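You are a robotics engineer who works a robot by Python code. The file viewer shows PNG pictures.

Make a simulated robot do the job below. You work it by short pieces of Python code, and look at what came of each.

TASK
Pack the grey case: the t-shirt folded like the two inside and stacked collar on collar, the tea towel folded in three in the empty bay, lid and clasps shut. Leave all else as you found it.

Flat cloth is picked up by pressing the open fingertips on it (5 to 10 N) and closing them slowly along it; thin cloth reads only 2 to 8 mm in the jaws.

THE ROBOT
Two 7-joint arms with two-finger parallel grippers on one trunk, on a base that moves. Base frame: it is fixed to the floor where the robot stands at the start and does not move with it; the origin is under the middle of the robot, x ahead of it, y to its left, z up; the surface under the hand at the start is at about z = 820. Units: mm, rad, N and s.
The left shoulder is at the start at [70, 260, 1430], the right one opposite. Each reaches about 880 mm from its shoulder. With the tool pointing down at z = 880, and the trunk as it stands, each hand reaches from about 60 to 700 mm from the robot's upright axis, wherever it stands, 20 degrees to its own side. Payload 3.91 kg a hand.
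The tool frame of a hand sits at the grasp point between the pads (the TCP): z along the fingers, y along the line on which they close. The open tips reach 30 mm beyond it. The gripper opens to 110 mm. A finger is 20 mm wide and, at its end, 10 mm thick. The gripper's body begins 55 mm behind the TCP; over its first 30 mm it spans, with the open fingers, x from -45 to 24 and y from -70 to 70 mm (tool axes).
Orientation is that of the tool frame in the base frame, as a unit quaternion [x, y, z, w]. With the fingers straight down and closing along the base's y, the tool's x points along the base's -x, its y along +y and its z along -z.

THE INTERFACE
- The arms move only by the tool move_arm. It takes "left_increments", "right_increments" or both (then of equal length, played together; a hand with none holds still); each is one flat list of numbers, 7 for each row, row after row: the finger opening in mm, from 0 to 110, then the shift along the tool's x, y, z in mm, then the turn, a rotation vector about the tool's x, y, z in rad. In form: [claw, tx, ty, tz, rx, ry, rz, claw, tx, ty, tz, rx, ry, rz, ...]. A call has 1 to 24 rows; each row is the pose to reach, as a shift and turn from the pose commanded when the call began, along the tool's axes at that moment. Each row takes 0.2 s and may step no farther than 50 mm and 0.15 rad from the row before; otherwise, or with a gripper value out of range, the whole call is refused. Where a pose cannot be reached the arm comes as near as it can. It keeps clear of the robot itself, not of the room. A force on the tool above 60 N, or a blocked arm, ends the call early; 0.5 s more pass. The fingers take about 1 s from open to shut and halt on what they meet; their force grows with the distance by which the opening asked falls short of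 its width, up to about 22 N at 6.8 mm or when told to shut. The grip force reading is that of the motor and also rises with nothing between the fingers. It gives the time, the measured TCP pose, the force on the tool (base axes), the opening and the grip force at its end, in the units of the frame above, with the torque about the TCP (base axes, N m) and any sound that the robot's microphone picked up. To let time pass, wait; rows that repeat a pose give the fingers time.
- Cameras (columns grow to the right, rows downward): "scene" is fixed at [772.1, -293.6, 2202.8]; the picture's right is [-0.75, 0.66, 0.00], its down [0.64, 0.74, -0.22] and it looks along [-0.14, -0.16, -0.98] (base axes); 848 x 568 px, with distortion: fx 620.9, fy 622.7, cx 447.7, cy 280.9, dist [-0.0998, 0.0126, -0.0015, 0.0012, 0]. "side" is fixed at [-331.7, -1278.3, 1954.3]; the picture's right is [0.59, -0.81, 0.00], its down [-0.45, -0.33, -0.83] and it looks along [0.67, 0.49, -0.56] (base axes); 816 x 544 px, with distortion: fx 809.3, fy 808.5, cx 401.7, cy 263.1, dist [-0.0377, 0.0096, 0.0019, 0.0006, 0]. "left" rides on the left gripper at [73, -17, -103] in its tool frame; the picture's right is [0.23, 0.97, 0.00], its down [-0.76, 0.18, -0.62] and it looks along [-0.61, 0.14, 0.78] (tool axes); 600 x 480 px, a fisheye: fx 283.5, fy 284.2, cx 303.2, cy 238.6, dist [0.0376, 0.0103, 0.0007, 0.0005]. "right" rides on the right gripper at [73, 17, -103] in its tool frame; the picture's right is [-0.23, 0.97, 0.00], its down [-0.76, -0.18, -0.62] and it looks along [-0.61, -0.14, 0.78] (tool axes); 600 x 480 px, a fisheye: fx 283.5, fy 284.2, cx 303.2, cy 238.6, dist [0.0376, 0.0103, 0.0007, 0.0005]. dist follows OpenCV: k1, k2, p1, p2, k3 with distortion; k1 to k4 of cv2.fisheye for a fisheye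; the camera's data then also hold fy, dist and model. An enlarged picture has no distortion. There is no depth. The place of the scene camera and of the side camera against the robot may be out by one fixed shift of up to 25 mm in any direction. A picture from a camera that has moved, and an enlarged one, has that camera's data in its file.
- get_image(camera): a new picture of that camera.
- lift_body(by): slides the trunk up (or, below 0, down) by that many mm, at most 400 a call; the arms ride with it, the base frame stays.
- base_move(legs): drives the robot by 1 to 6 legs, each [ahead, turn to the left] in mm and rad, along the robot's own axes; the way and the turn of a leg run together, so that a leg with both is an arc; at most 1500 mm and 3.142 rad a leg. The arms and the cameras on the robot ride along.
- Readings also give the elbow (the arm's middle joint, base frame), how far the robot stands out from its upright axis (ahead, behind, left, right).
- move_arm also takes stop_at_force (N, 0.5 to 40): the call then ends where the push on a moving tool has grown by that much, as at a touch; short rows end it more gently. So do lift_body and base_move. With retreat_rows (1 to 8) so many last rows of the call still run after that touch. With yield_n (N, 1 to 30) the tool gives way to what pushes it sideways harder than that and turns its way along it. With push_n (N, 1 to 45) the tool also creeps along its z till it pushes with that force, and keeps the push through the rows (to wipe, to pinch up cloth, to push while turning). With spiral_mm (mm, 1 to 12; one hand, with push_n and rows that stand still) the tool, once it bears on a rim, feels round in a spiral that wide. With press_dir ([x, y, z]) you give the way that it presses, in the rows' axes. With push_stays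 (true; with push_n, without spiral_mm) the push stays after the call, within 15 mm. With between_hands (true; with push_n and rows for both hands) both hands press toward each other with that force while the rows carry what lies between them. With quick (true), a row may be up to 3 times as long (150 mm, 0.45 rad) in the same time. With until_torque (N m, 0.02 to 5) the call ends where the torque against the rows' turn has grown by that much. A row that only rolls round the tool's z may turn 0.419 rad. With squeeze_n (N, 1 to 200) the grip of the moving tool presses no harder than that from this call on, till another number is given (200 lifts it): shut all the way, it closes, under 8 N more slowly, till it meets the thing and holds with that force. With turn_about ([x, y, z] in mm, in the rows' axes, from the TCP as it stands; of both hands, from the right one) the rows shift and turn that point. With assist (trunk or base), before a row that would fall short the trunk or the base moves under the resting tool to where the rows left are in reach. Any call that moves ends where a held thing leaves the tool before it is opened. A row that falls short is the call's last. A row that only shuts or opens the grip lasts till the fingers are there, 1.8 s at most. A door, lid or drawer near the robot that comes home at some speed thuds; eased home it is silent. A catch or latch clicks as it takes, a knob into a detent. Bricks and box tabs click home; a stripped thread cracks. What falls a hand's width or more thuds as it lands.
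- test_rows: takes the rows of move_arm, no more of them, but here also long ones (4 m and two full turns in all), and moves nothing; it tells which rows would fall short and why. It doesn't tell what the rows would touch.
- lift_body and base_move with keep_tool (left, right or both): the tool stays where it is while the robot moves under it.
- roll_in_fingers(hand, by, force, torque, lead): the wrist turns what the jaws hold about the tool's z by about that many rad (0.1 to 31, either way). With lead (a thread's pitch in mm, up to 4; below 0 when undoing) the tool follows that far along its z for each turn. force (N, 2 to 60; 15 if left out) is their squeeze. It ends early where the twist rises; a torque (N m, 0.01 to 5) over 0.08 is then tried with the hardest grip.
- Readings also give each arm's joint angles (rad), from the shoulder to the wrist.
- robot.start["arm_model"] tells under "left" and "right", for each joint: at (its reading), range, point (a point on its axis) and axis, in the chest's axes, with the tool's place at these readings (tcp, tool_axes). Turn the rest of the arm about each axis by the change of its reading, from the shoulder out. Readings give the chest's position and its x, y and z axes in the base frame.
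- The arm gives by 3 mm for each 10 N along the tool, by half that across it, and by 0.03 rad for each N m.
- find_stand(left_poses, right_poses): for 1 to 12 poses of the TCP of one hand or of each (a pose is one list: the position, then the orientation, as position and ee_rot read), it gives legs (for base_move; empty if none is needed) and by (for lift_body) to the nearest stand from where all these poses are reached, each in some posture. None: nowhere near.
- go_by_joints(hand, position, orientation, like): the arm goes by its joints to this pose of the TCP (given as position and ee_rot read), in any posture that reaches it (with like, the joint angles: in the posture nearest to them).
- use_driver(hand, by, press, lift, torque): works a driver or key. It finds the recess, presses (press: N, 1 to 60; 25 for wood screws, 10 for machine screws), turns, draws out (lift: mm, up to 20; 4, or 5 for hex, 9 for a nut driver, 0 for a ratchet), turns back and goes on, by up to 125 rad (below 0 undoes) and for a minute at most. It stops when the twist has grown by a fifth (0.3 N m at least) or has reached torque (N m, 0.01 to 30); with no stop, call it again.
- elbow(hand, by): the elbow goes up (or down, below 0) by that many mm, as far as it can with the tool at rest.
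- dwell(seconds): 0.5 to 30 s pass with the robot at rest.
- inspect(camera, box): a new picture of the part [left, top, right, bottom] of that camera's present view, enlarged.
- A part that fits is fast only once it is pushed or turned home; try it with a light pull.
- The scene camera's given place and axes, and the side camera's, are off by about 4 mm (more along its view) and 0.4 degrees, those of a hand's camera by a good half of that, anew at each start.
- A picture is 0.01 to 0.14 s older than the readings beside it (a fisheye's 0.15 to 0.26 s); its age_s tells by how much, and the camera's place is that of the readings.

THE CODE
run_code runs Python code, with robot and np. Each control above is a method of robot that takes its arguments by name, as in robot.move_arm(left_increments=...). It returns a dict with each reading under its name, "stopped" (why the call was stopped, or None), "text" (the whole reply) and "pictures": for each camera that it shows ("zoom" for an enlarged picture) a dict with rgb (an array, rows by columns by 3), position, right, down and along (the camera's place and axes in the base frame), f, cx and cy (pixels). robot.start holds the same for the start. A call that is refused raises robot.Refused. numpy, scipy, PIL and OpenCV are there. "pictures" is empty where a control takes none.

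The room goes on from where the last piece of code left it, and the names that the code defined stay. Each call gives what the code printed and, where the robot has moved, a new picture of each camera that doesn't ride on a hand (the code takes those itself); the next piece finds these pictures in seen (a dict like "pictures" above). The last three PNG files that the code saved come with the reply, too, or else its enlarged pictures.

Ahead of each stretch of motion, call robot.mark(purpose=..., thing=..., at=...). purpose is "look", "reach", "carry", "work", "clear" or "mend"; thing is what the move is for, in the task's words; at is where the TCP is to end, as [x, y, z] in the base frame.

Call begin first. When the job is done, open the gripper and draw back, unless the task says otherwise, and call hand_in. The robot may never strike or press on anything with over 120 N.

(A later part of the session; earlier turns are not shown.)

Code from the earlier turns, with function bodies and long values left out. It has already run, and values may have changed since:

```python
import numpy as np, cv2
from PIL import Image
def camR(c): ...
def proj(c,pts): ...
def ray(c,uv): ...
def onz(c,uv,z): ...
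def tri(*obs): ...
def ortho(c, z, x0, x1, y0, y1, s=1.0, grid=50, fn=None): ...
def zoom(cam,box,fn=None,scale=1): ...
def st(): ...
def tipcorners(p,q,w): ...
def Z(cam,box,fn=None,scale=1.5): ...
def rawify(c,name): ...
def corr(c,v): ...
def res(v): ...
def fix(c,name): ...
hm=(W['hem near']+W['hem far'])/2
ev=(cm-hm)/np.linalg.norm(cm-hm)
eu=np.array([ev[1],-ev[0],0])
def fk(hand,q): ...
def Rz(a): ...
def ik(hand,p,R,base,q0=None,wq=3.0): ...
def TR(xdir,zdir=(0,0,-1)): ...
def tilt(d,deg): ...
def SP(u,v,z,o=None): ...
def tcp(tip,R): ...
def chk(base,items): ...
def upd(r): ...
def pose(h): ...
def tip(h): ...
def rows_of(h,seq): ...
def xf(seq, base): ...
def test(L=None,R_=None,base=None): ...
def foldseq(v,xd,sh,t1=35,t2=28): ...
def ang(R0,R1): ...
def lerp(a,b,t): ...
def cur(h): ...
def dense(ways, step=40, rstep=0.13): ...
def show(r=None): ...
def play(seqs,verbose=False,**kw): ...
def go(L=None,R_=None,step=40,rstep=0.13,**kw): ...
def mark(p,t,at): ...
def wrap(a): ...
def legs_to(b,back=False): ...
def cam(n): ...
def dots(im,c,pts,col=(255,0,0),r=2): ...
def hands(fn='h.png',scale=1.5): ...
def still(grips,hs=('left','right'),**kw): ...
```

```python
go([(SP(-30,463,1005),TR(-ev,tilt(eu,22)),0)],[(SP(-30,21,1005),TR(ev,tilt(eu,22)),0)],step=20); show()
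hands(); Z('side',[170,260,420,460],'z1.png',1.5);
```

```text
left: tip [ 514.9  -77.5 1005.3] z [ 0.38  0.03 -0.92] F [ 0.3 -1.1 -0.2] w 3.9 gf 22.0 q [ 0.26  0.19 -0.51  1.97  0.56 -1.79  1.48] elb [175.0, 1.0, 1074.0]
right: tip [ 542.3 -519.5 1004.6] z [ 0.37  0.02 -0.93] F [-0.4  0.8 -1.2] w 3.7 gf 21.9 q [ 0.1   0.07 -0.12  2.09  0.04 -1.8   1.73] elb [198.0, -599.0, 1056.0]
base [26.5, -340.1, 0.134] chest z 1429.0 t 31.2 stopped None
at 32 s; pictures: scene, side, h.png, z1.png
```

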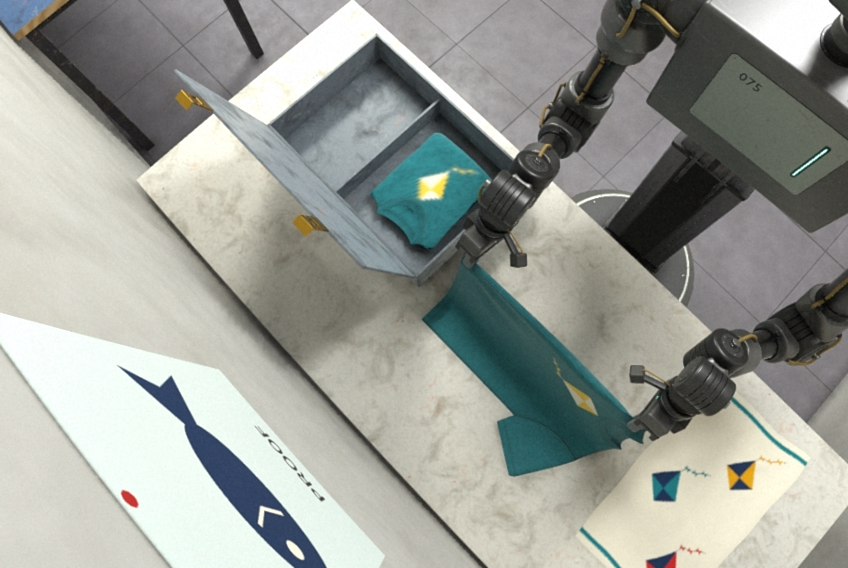

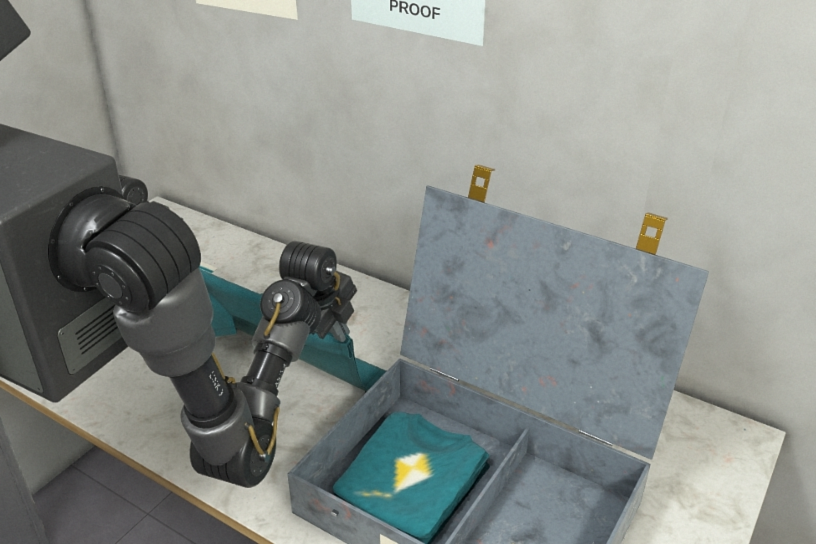

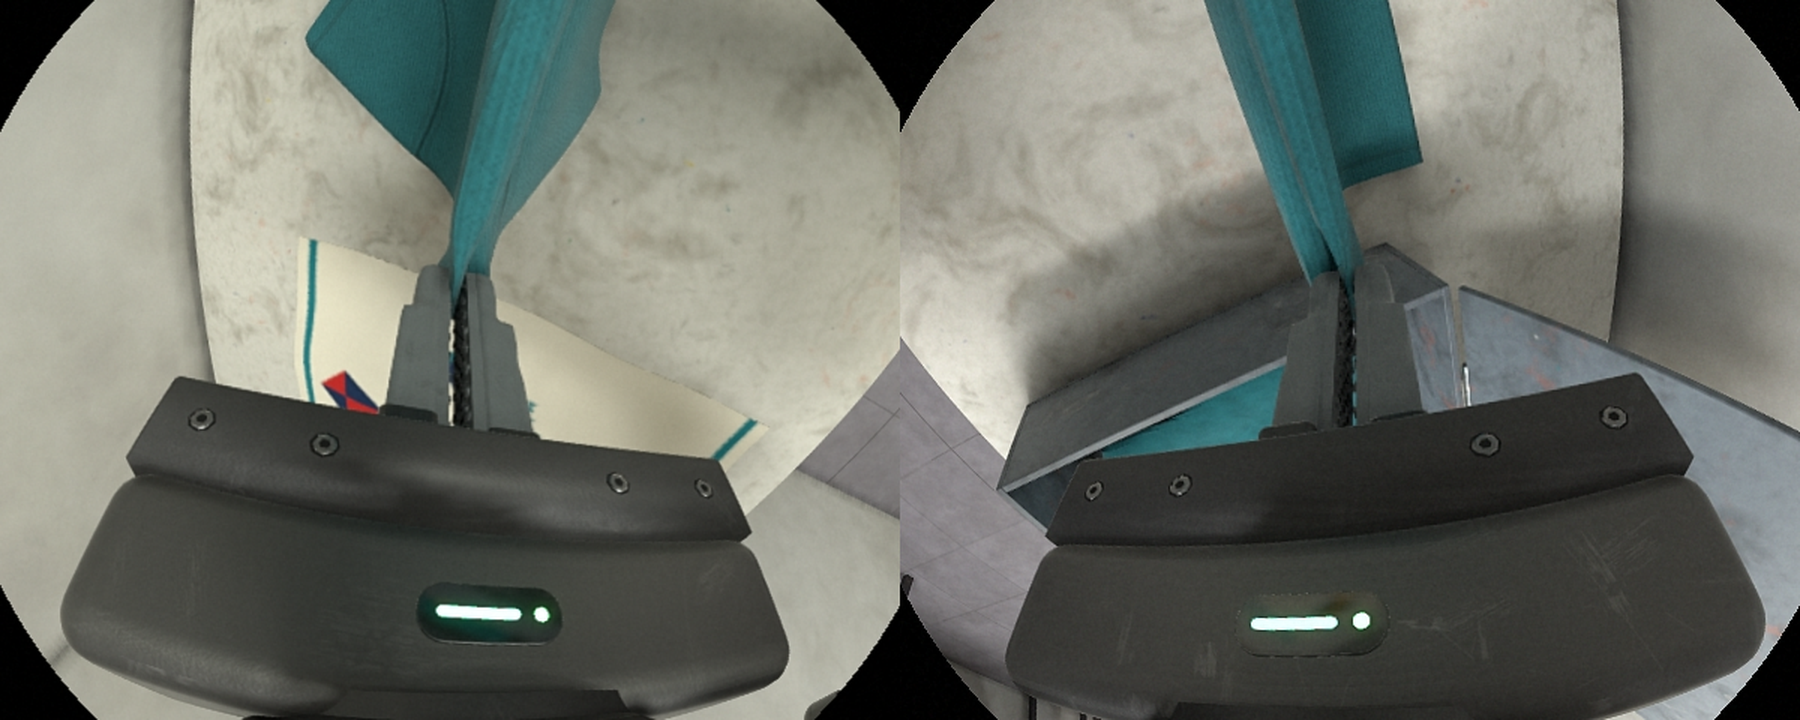

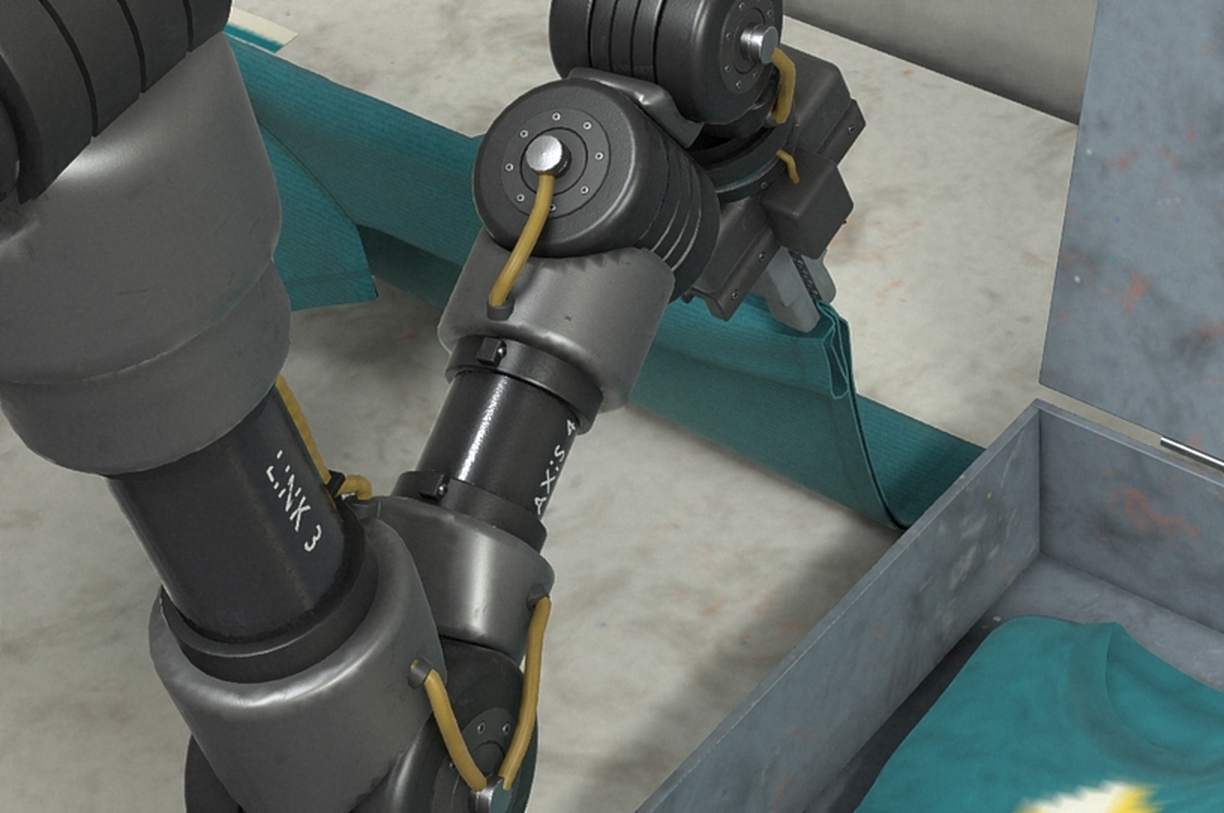

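```python
zl=Z('left',[280,0,440,160],'z1.png',1.3)
def lay1(v,xd,uend,t=32):
    return [(SP(-45,v+2,975),TR(xd,tilt(eu,24)),0),(SP(-95,v+6,950),TR(xd,tilt(eu,27)),0),(SP(uend+25,v+16,845),TR(xd,tilt(eu,t)),0),(SP(uend,v+18,830),TR(xd,tilt(eu,t)),0),(SP(uend-30,v+18,875),TR(xd,tilt(eu,t)),24)]
for ue in (-200,-220,-240):
    s2=np.array([ue+73,22,0])
    for h in (0,):
        L=lay1(463,-ev,ue)+foldseq(458,-ev,s2)[5:]; R_=lay1(21,ev,ue)+foldseq(18,ev,s2)[5:]
        print(ue); test(L,R_)
```

```text
-200
right hand would fall short: row 9, 10 (row 9: joint 6 at its end (1 is at the shoulder); short by 13.0 mm and 0.035 rad; another posture of the arm reaches the last pose; with assist the robot looks for a place from which the rows are in reach)
-220
left hand would fall short: row 9, 10 (row 9: joint 6 at its end (1 is at the shoulder); short by 12.0 mm and 0.035 rad; another posture of the arm reaches the last pose; with assist the robot looks for a place from which the rows are in reach)
right hand would fall short: row 9, 10 (row 9: joint 6 at its end (1 is at the shoulder); short by 18.0 mm and 0.052 rad; another posture of the arm reaches the last pose; with assist the robot looks for a place from which the rows are in reach)
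-240
left hand would fall short: row 9, 10 (row 9: joint 6 at its end (1 is at the shoulder); short by 22.0 mm and 0.07 rad; another posture of the arm reaches the last pose; with assist the robot looks for a place from which the rows are in reach)
right hand would fall short: row 9, 10 (row 9: joint 6 at its end (1 is at the shoulder); short by 16.0 mm and 0.052 rad; another posture of the arm reaches the last pose; with assist the robot looks for a place from which the rows are in reach)
at 33 s; pictures: scene, side, z1.png
```

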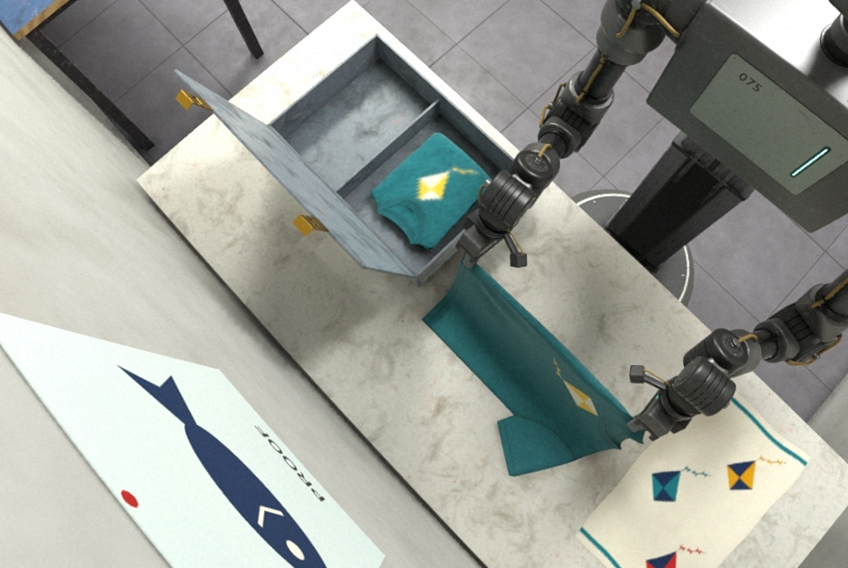

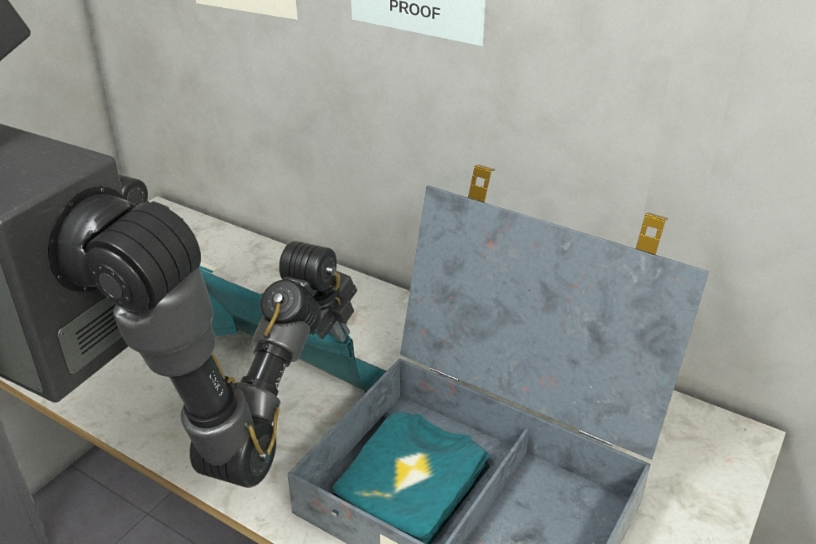

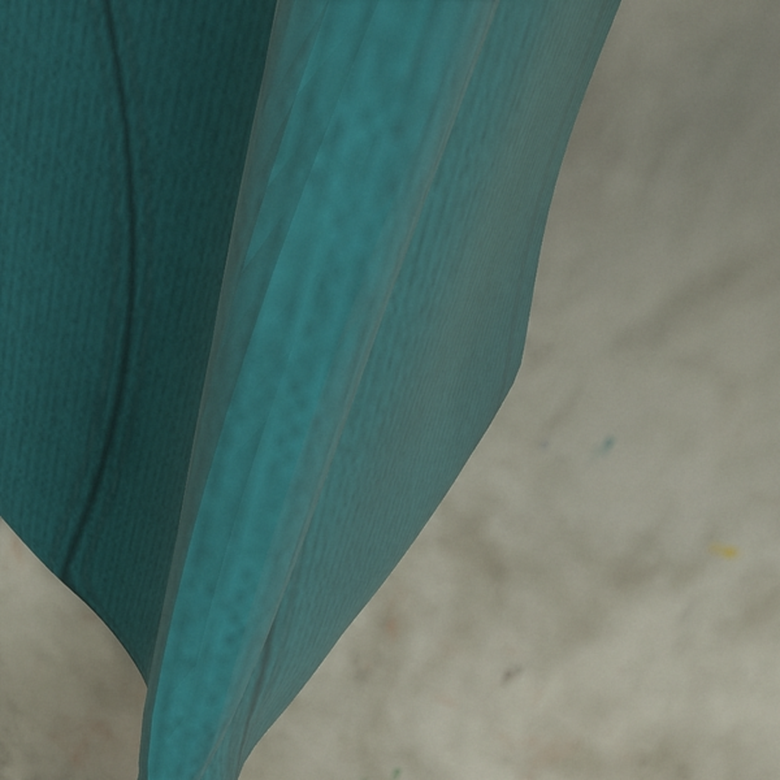

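```python
def onplane(c,uv,p0,n):
    v=ray(c,uv); return c['position']+v*((np.array(p0)-c['position'])@n)/(v@n)
p=onplane(zl,(520,375),SP(0,380,0),ev); print(p,(p-hm)@eu)
L=lay1(463,-ev,-220); R_=lay1(21,ev,-220)
mark('work','t-shirt',L[3][0]+[0,0,25])
go(L[:2],R_[:2],step=18); show()
hands(); Z('side',[170,260,420,460],'z1.png',1.5);
```

```text
[ 500.9361476  -162.24827538  866.57232439] -49.247375429281796
left: tip [449.3 -77.  949.9] z [ 0.45  0.02 -0.89] F [ 0.5 -0.6 -0.5] w 3.9 gf 21.9 q [-0.    0.22 -0.52  2.07  0.61 -1.53  1.46] elb [75.0, 2.0, 1057.0]
right: tip [ 476.9 -518.1  950.3] z [ 0.45  0.03 -0.89] F [-0.2  0.5 -0.3] w 3.7 gf 21.1 q [-0.14  0.25 -0.3   2.17  0.03 -1.53  1.99] elb [117.0, -672.0, 1060.0]
base [26.4, -340.1, 0.134] chest z 1429.1 t 34.9 stopped None
at 35 s; pictures: scene, side, h.png, z1.png
```

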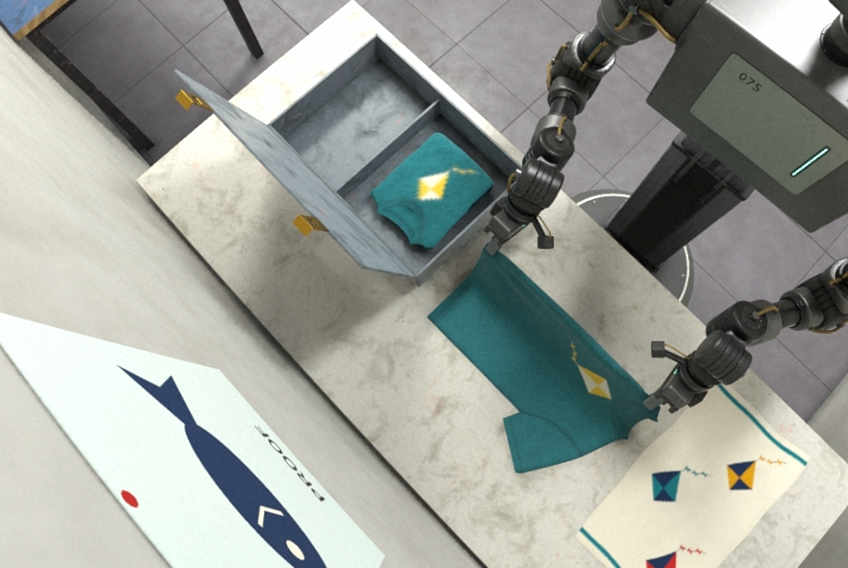

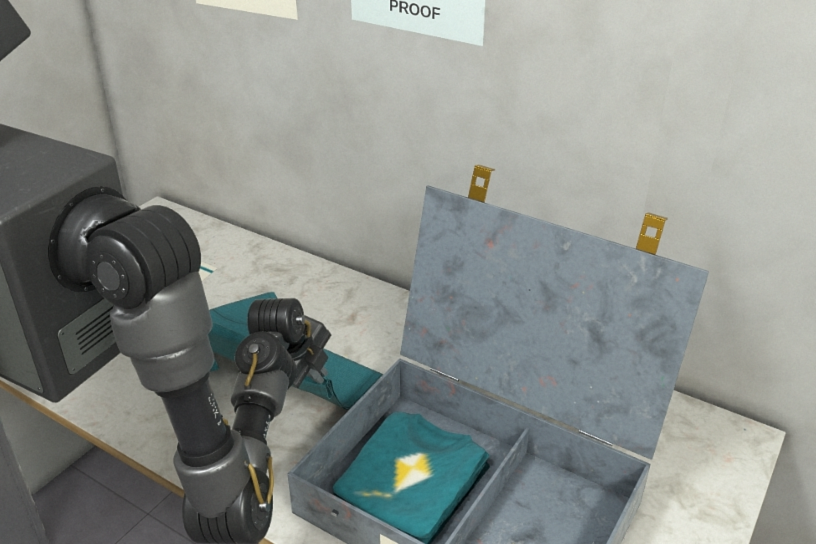

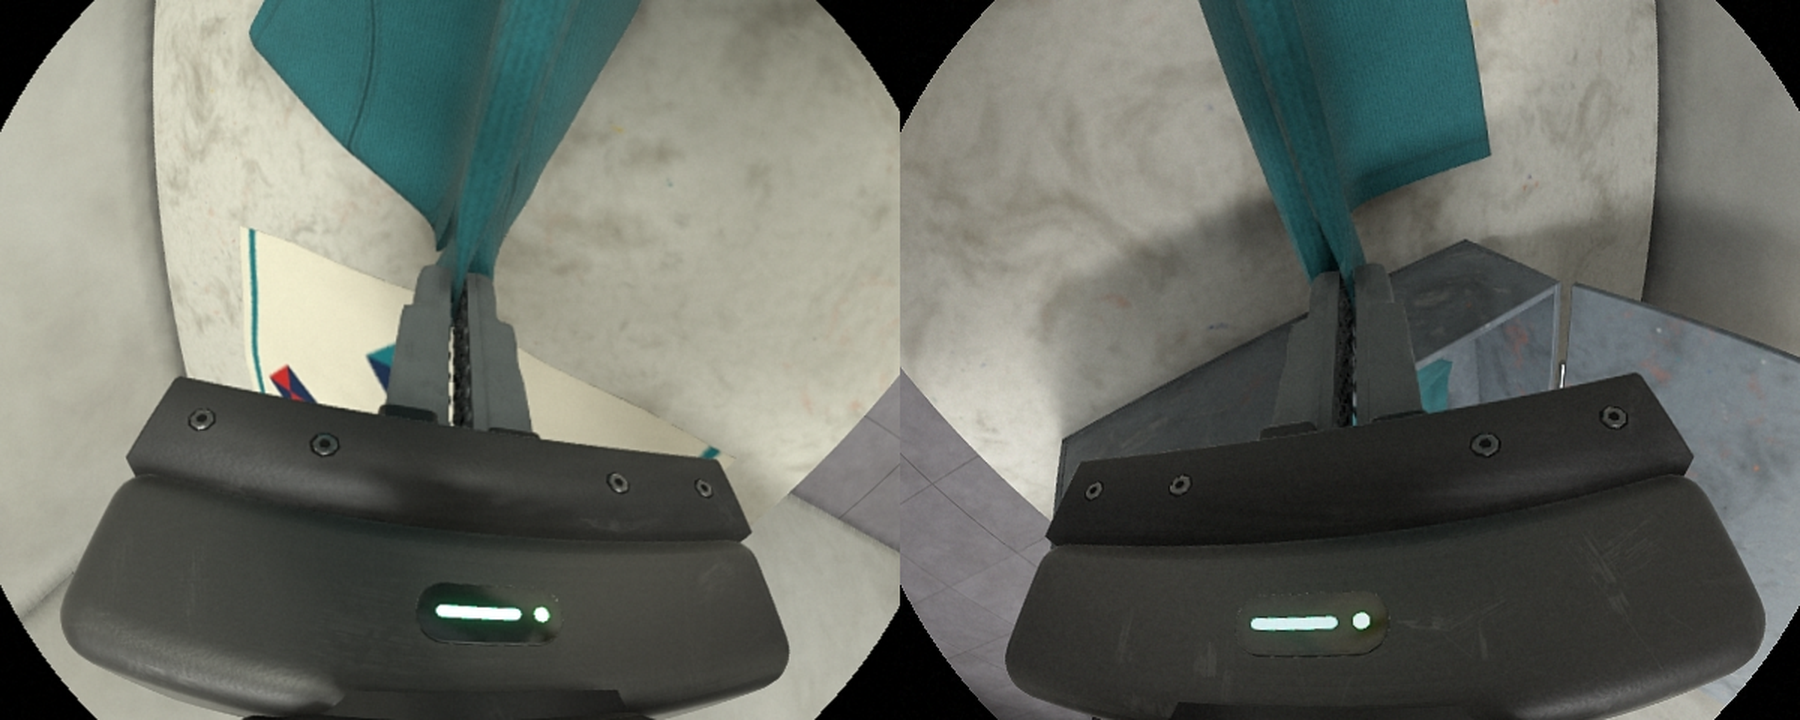

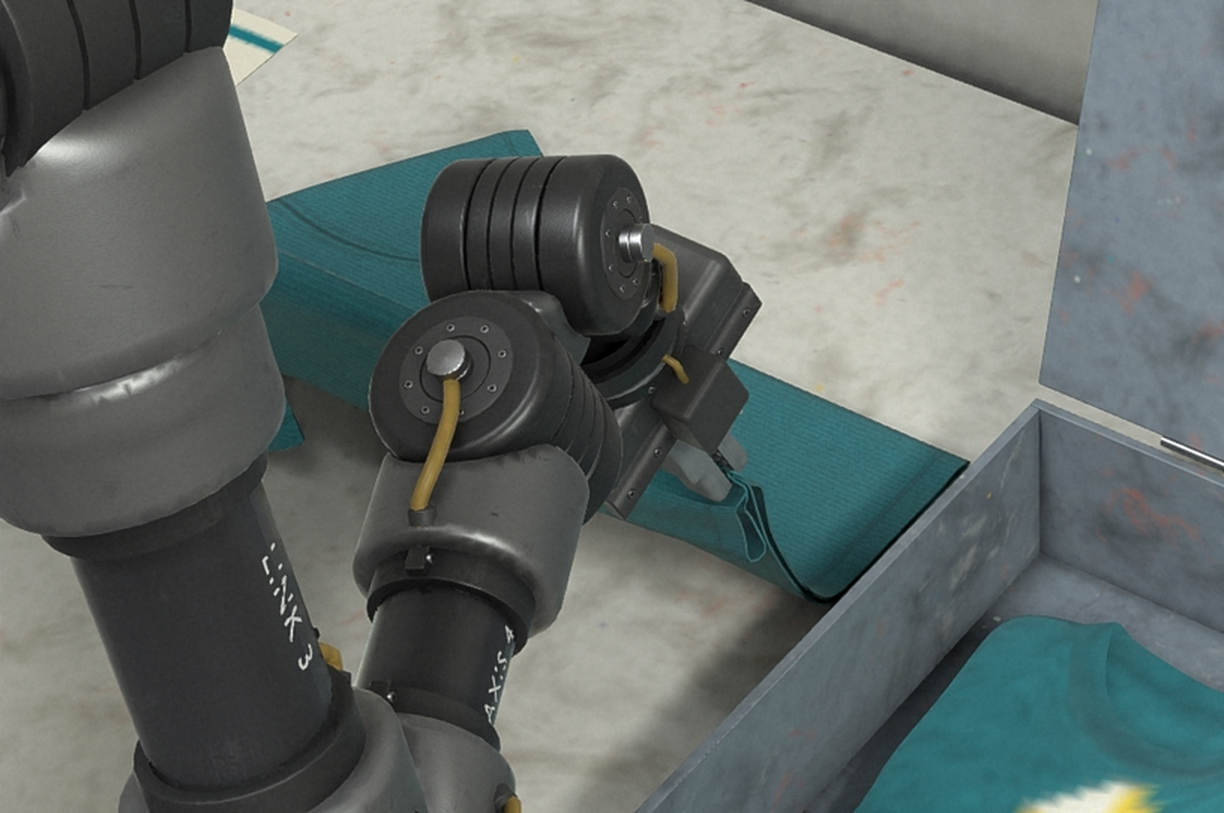

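```python
cl=cam('left'); Image.fromarray(cl['rgb'][:240,200:500]).resize((1200,960),Image.LANCZOS).save('z1.png')
for uv in [(345,143),(360,118),(380,80),(400,45),(426,0)]:
    v=ray(cl,uv); print(uv,[ (lambda p:(round((p-hm)@eu),round((p-hm)@ev),round(p[2])))(onz(cl,uv,z)) for z in (900,870,845,825)])
zs=Z('side',[200,330,270,380],'z2.png',1)
```

```text
(345, 143) [(-96, 449, 900), (-89, 458, 870), (-82, 466, 845), (-77, 472, 825)]
(360, 118) [(-100, 430, 900), (-94, 436, 870), (-88, 440, 845), (-84, 444, 825)]
(380, 80) [(-105, 403, 900), (-99, 405, 870), (-94, 406, 845), (-90, 407, 825)]
(400, 45) [(-109, 380, 900), (-104, 377, 870), (-100, 375, 845), (-96, 373, 825)]
(426, 0) [(-115, 350, 900), (-111, 342, 870), (-108, 335, 845), (-105, 330, 825)]
at 35 s; pictures: z1.png, z2.png
```

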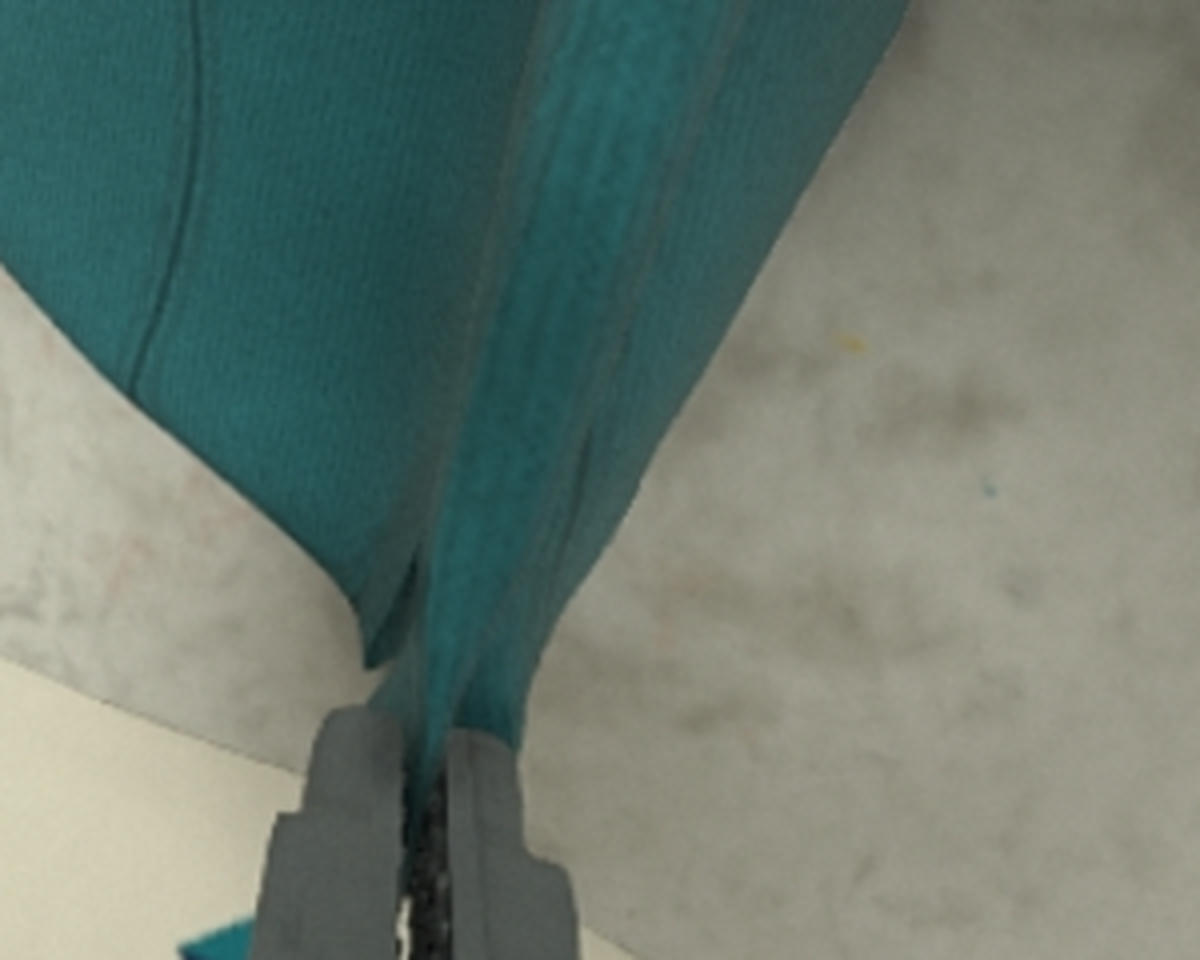

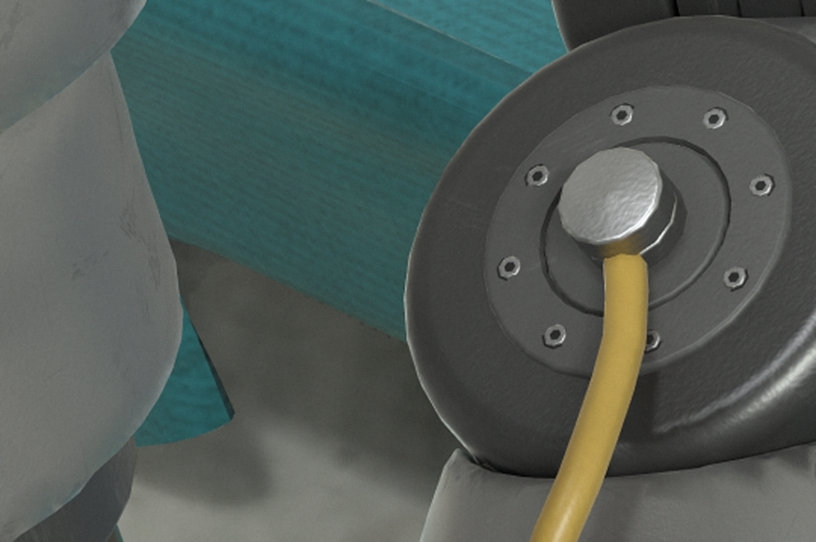

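```python
def lay1b(v,xd): return [(SP(-135,v+9,925),TR(xd,tilt(eu,29)),0),(SP(-175,v+13,885),TR(xd,tilt(eu,32)),0)]
go(lay1b(463,-ev),lay1b(21,ev),step=18); show()
hands(); Z('side',[170,280,420,480],'z1.png',1.5);
```

```text
left: tip [369.1 -75.5 885.8] z [ 0.53  0.03 -0.85] F [ 0.5  0.  -0.6] w 3.9 gf 22.4 q [-0.37  0.11 -0.29  2.08  0.3  -1.12  1.5 ] elb [-54.0, -50.0, 1067.0]
right: tip [ 399.1 -516.9  884.1] z [ 0.52  0.03 -0.85] F [-0.1  0.2 -0.6] w 3.7 gf 22.0 q [ 0.95  0.56 -2.54  2.1   1.   -1.39  3.  ] elb [404.0, -735.0, 1217.0]
base [26.4, -340.0, 0.134] chest z 1429.1 t 37.6 stopped None
at 38 s; pictures: scene, side, h.png, z1.png
```

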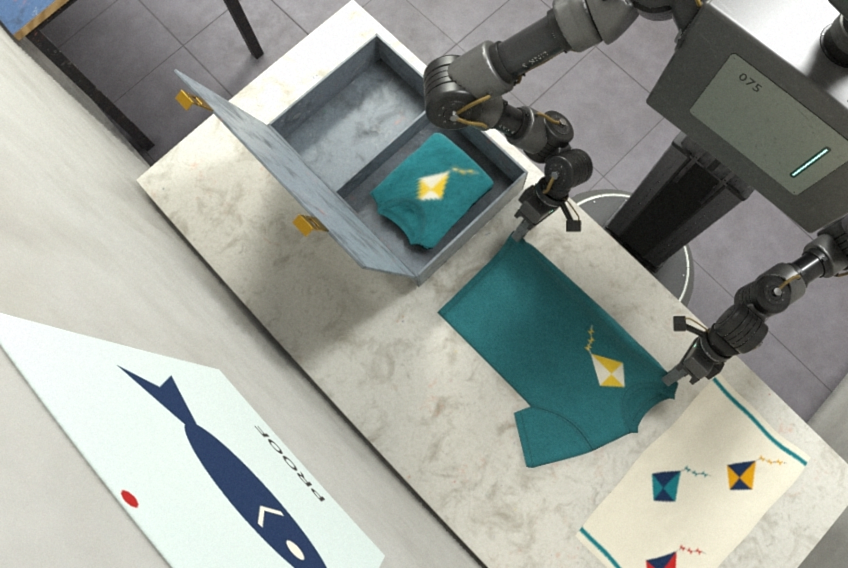

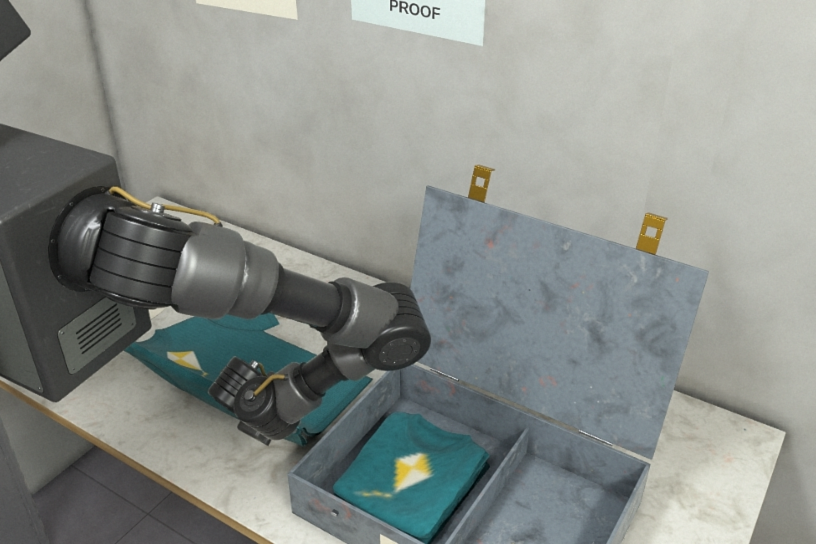

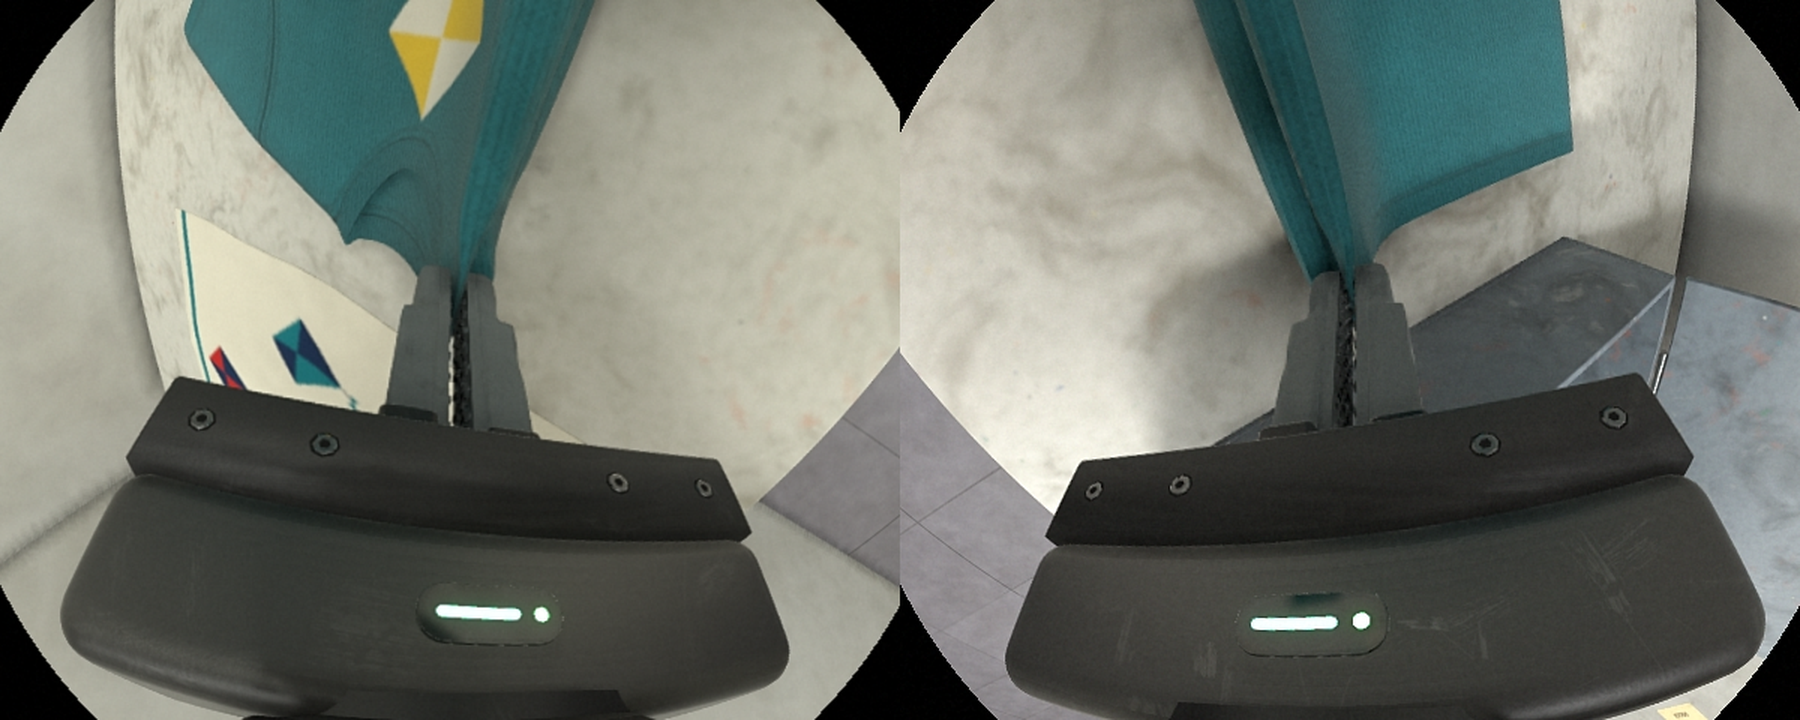

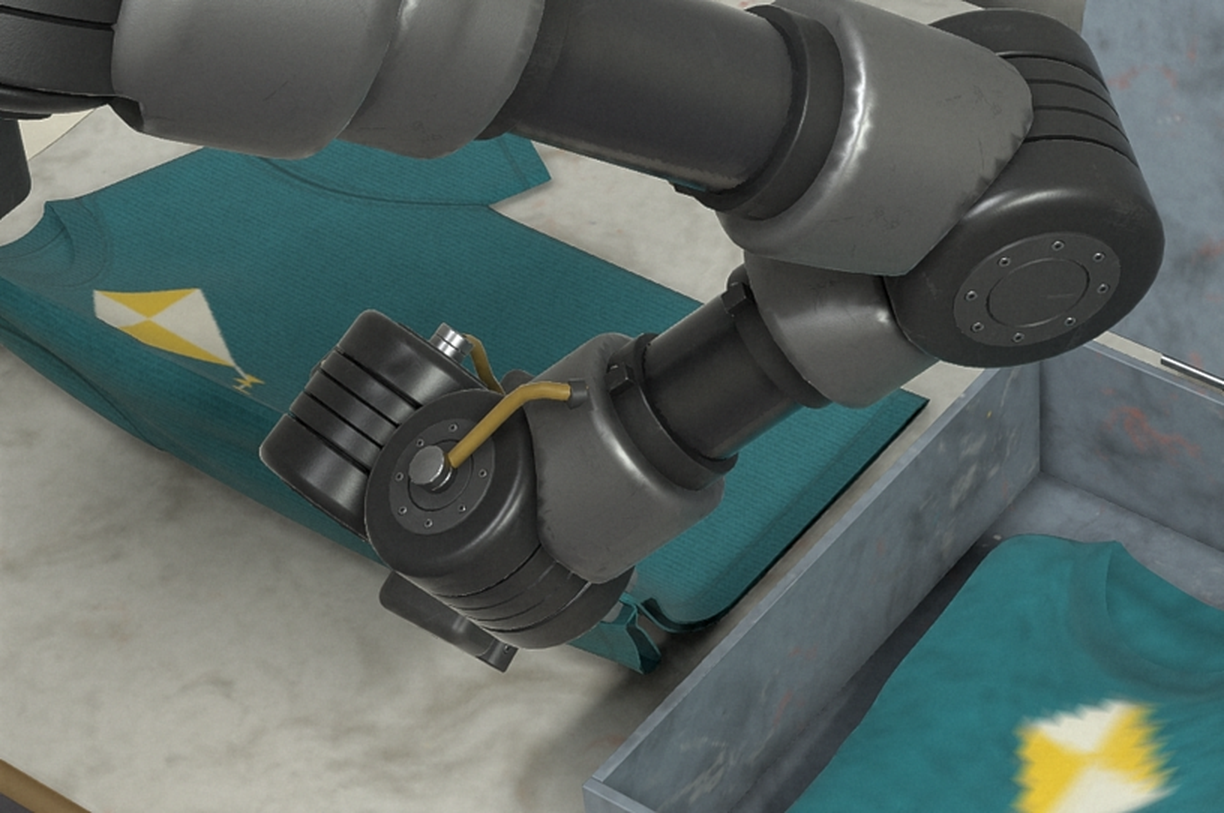

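```python
def lay1c(v,xd,t=32): return [(SP(-195,v+14,868),TR(xd,tilt(eu,t)),0),(SP(-228,v+16,838),TR(xd,tilt(eu,t)),0),(SP(-238,v+16,830),TR(xd,tilt(eu,t)),0)]
for t in (32,26,20):
    d=dense({'left':lay1c(463,-ev,t),'right':lay1c(21,ev,t)},15); print(t,len(d['left'])); test(d['left'],d['right'])
```

```text
32 6
right hand would fall short: row 1, 2, 3, 4, 5, 6 (row 1: joint 3, 7 at its end (1 is at the shoulder); short by 15.0 mm and 0.017 rad; another posture of the arm reaches the last pose; with assist the robot looks for a place from which the rows are in reach)
26 6
every row is in reach
20 6
every row is in reach
at 38 s; pictures: scene, side
```

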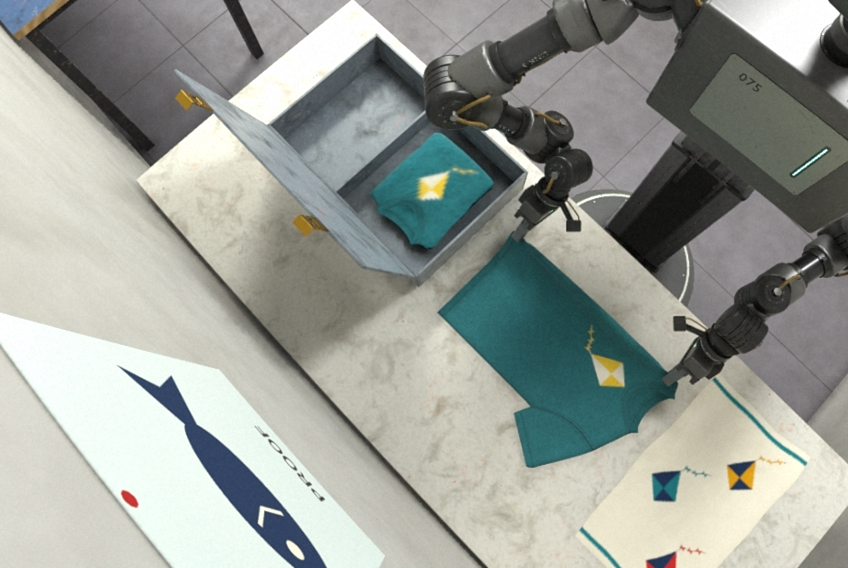

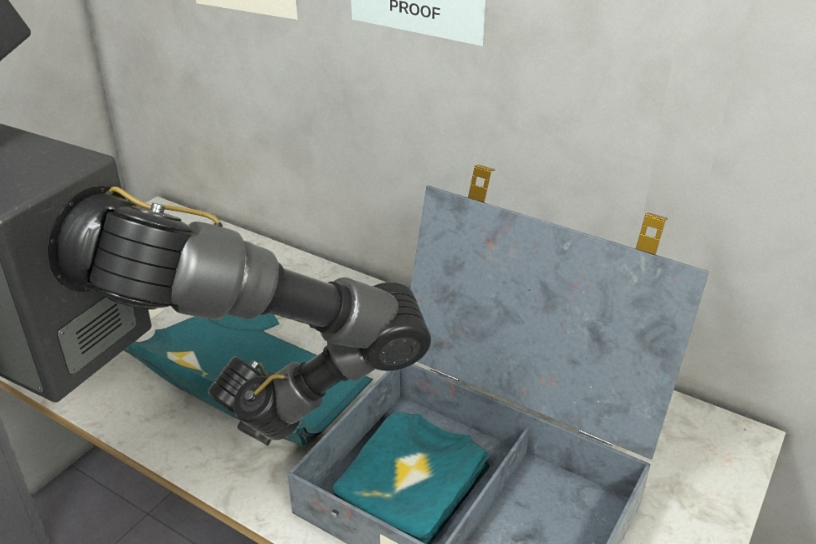

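```python
go(lay1c(463,-ev,30),lay1c(21,ev,26),step=15); show()
hands(); Z('side',[120,300,380,480],'z1.png',1.5); Z('scene',[400,190,720,510],'z2.png',1.5);
```

```text
left: tip [306.6 -73.8 829.4] z [ 0.5   0.03 -0.86] F [ 0.5 -0.4 -0.3] w 3.9 gf 21.8 q [-0.52  0.14 -0.26  1.98  0.2  -0.92  1.6 ] elb [-104.0, -47.0, 1087.0]
right: tip [ 333.3 -516.1  830.8] z [ 0.45  0.03 -0.89] F [0.2 0.3 1.3] w 3.7 gf 21.7 q [ 0.49  0.63 -2.11  1.98  1.14 -1.27  2.53] elb [288.0, -768.0, 1138.0]
base [26.5, -340.0, 0.134] chest z 1429.2 t 39.6 stopped None
at 40 s; pictures: scene, side, h.png, z1.png, z2.png
```

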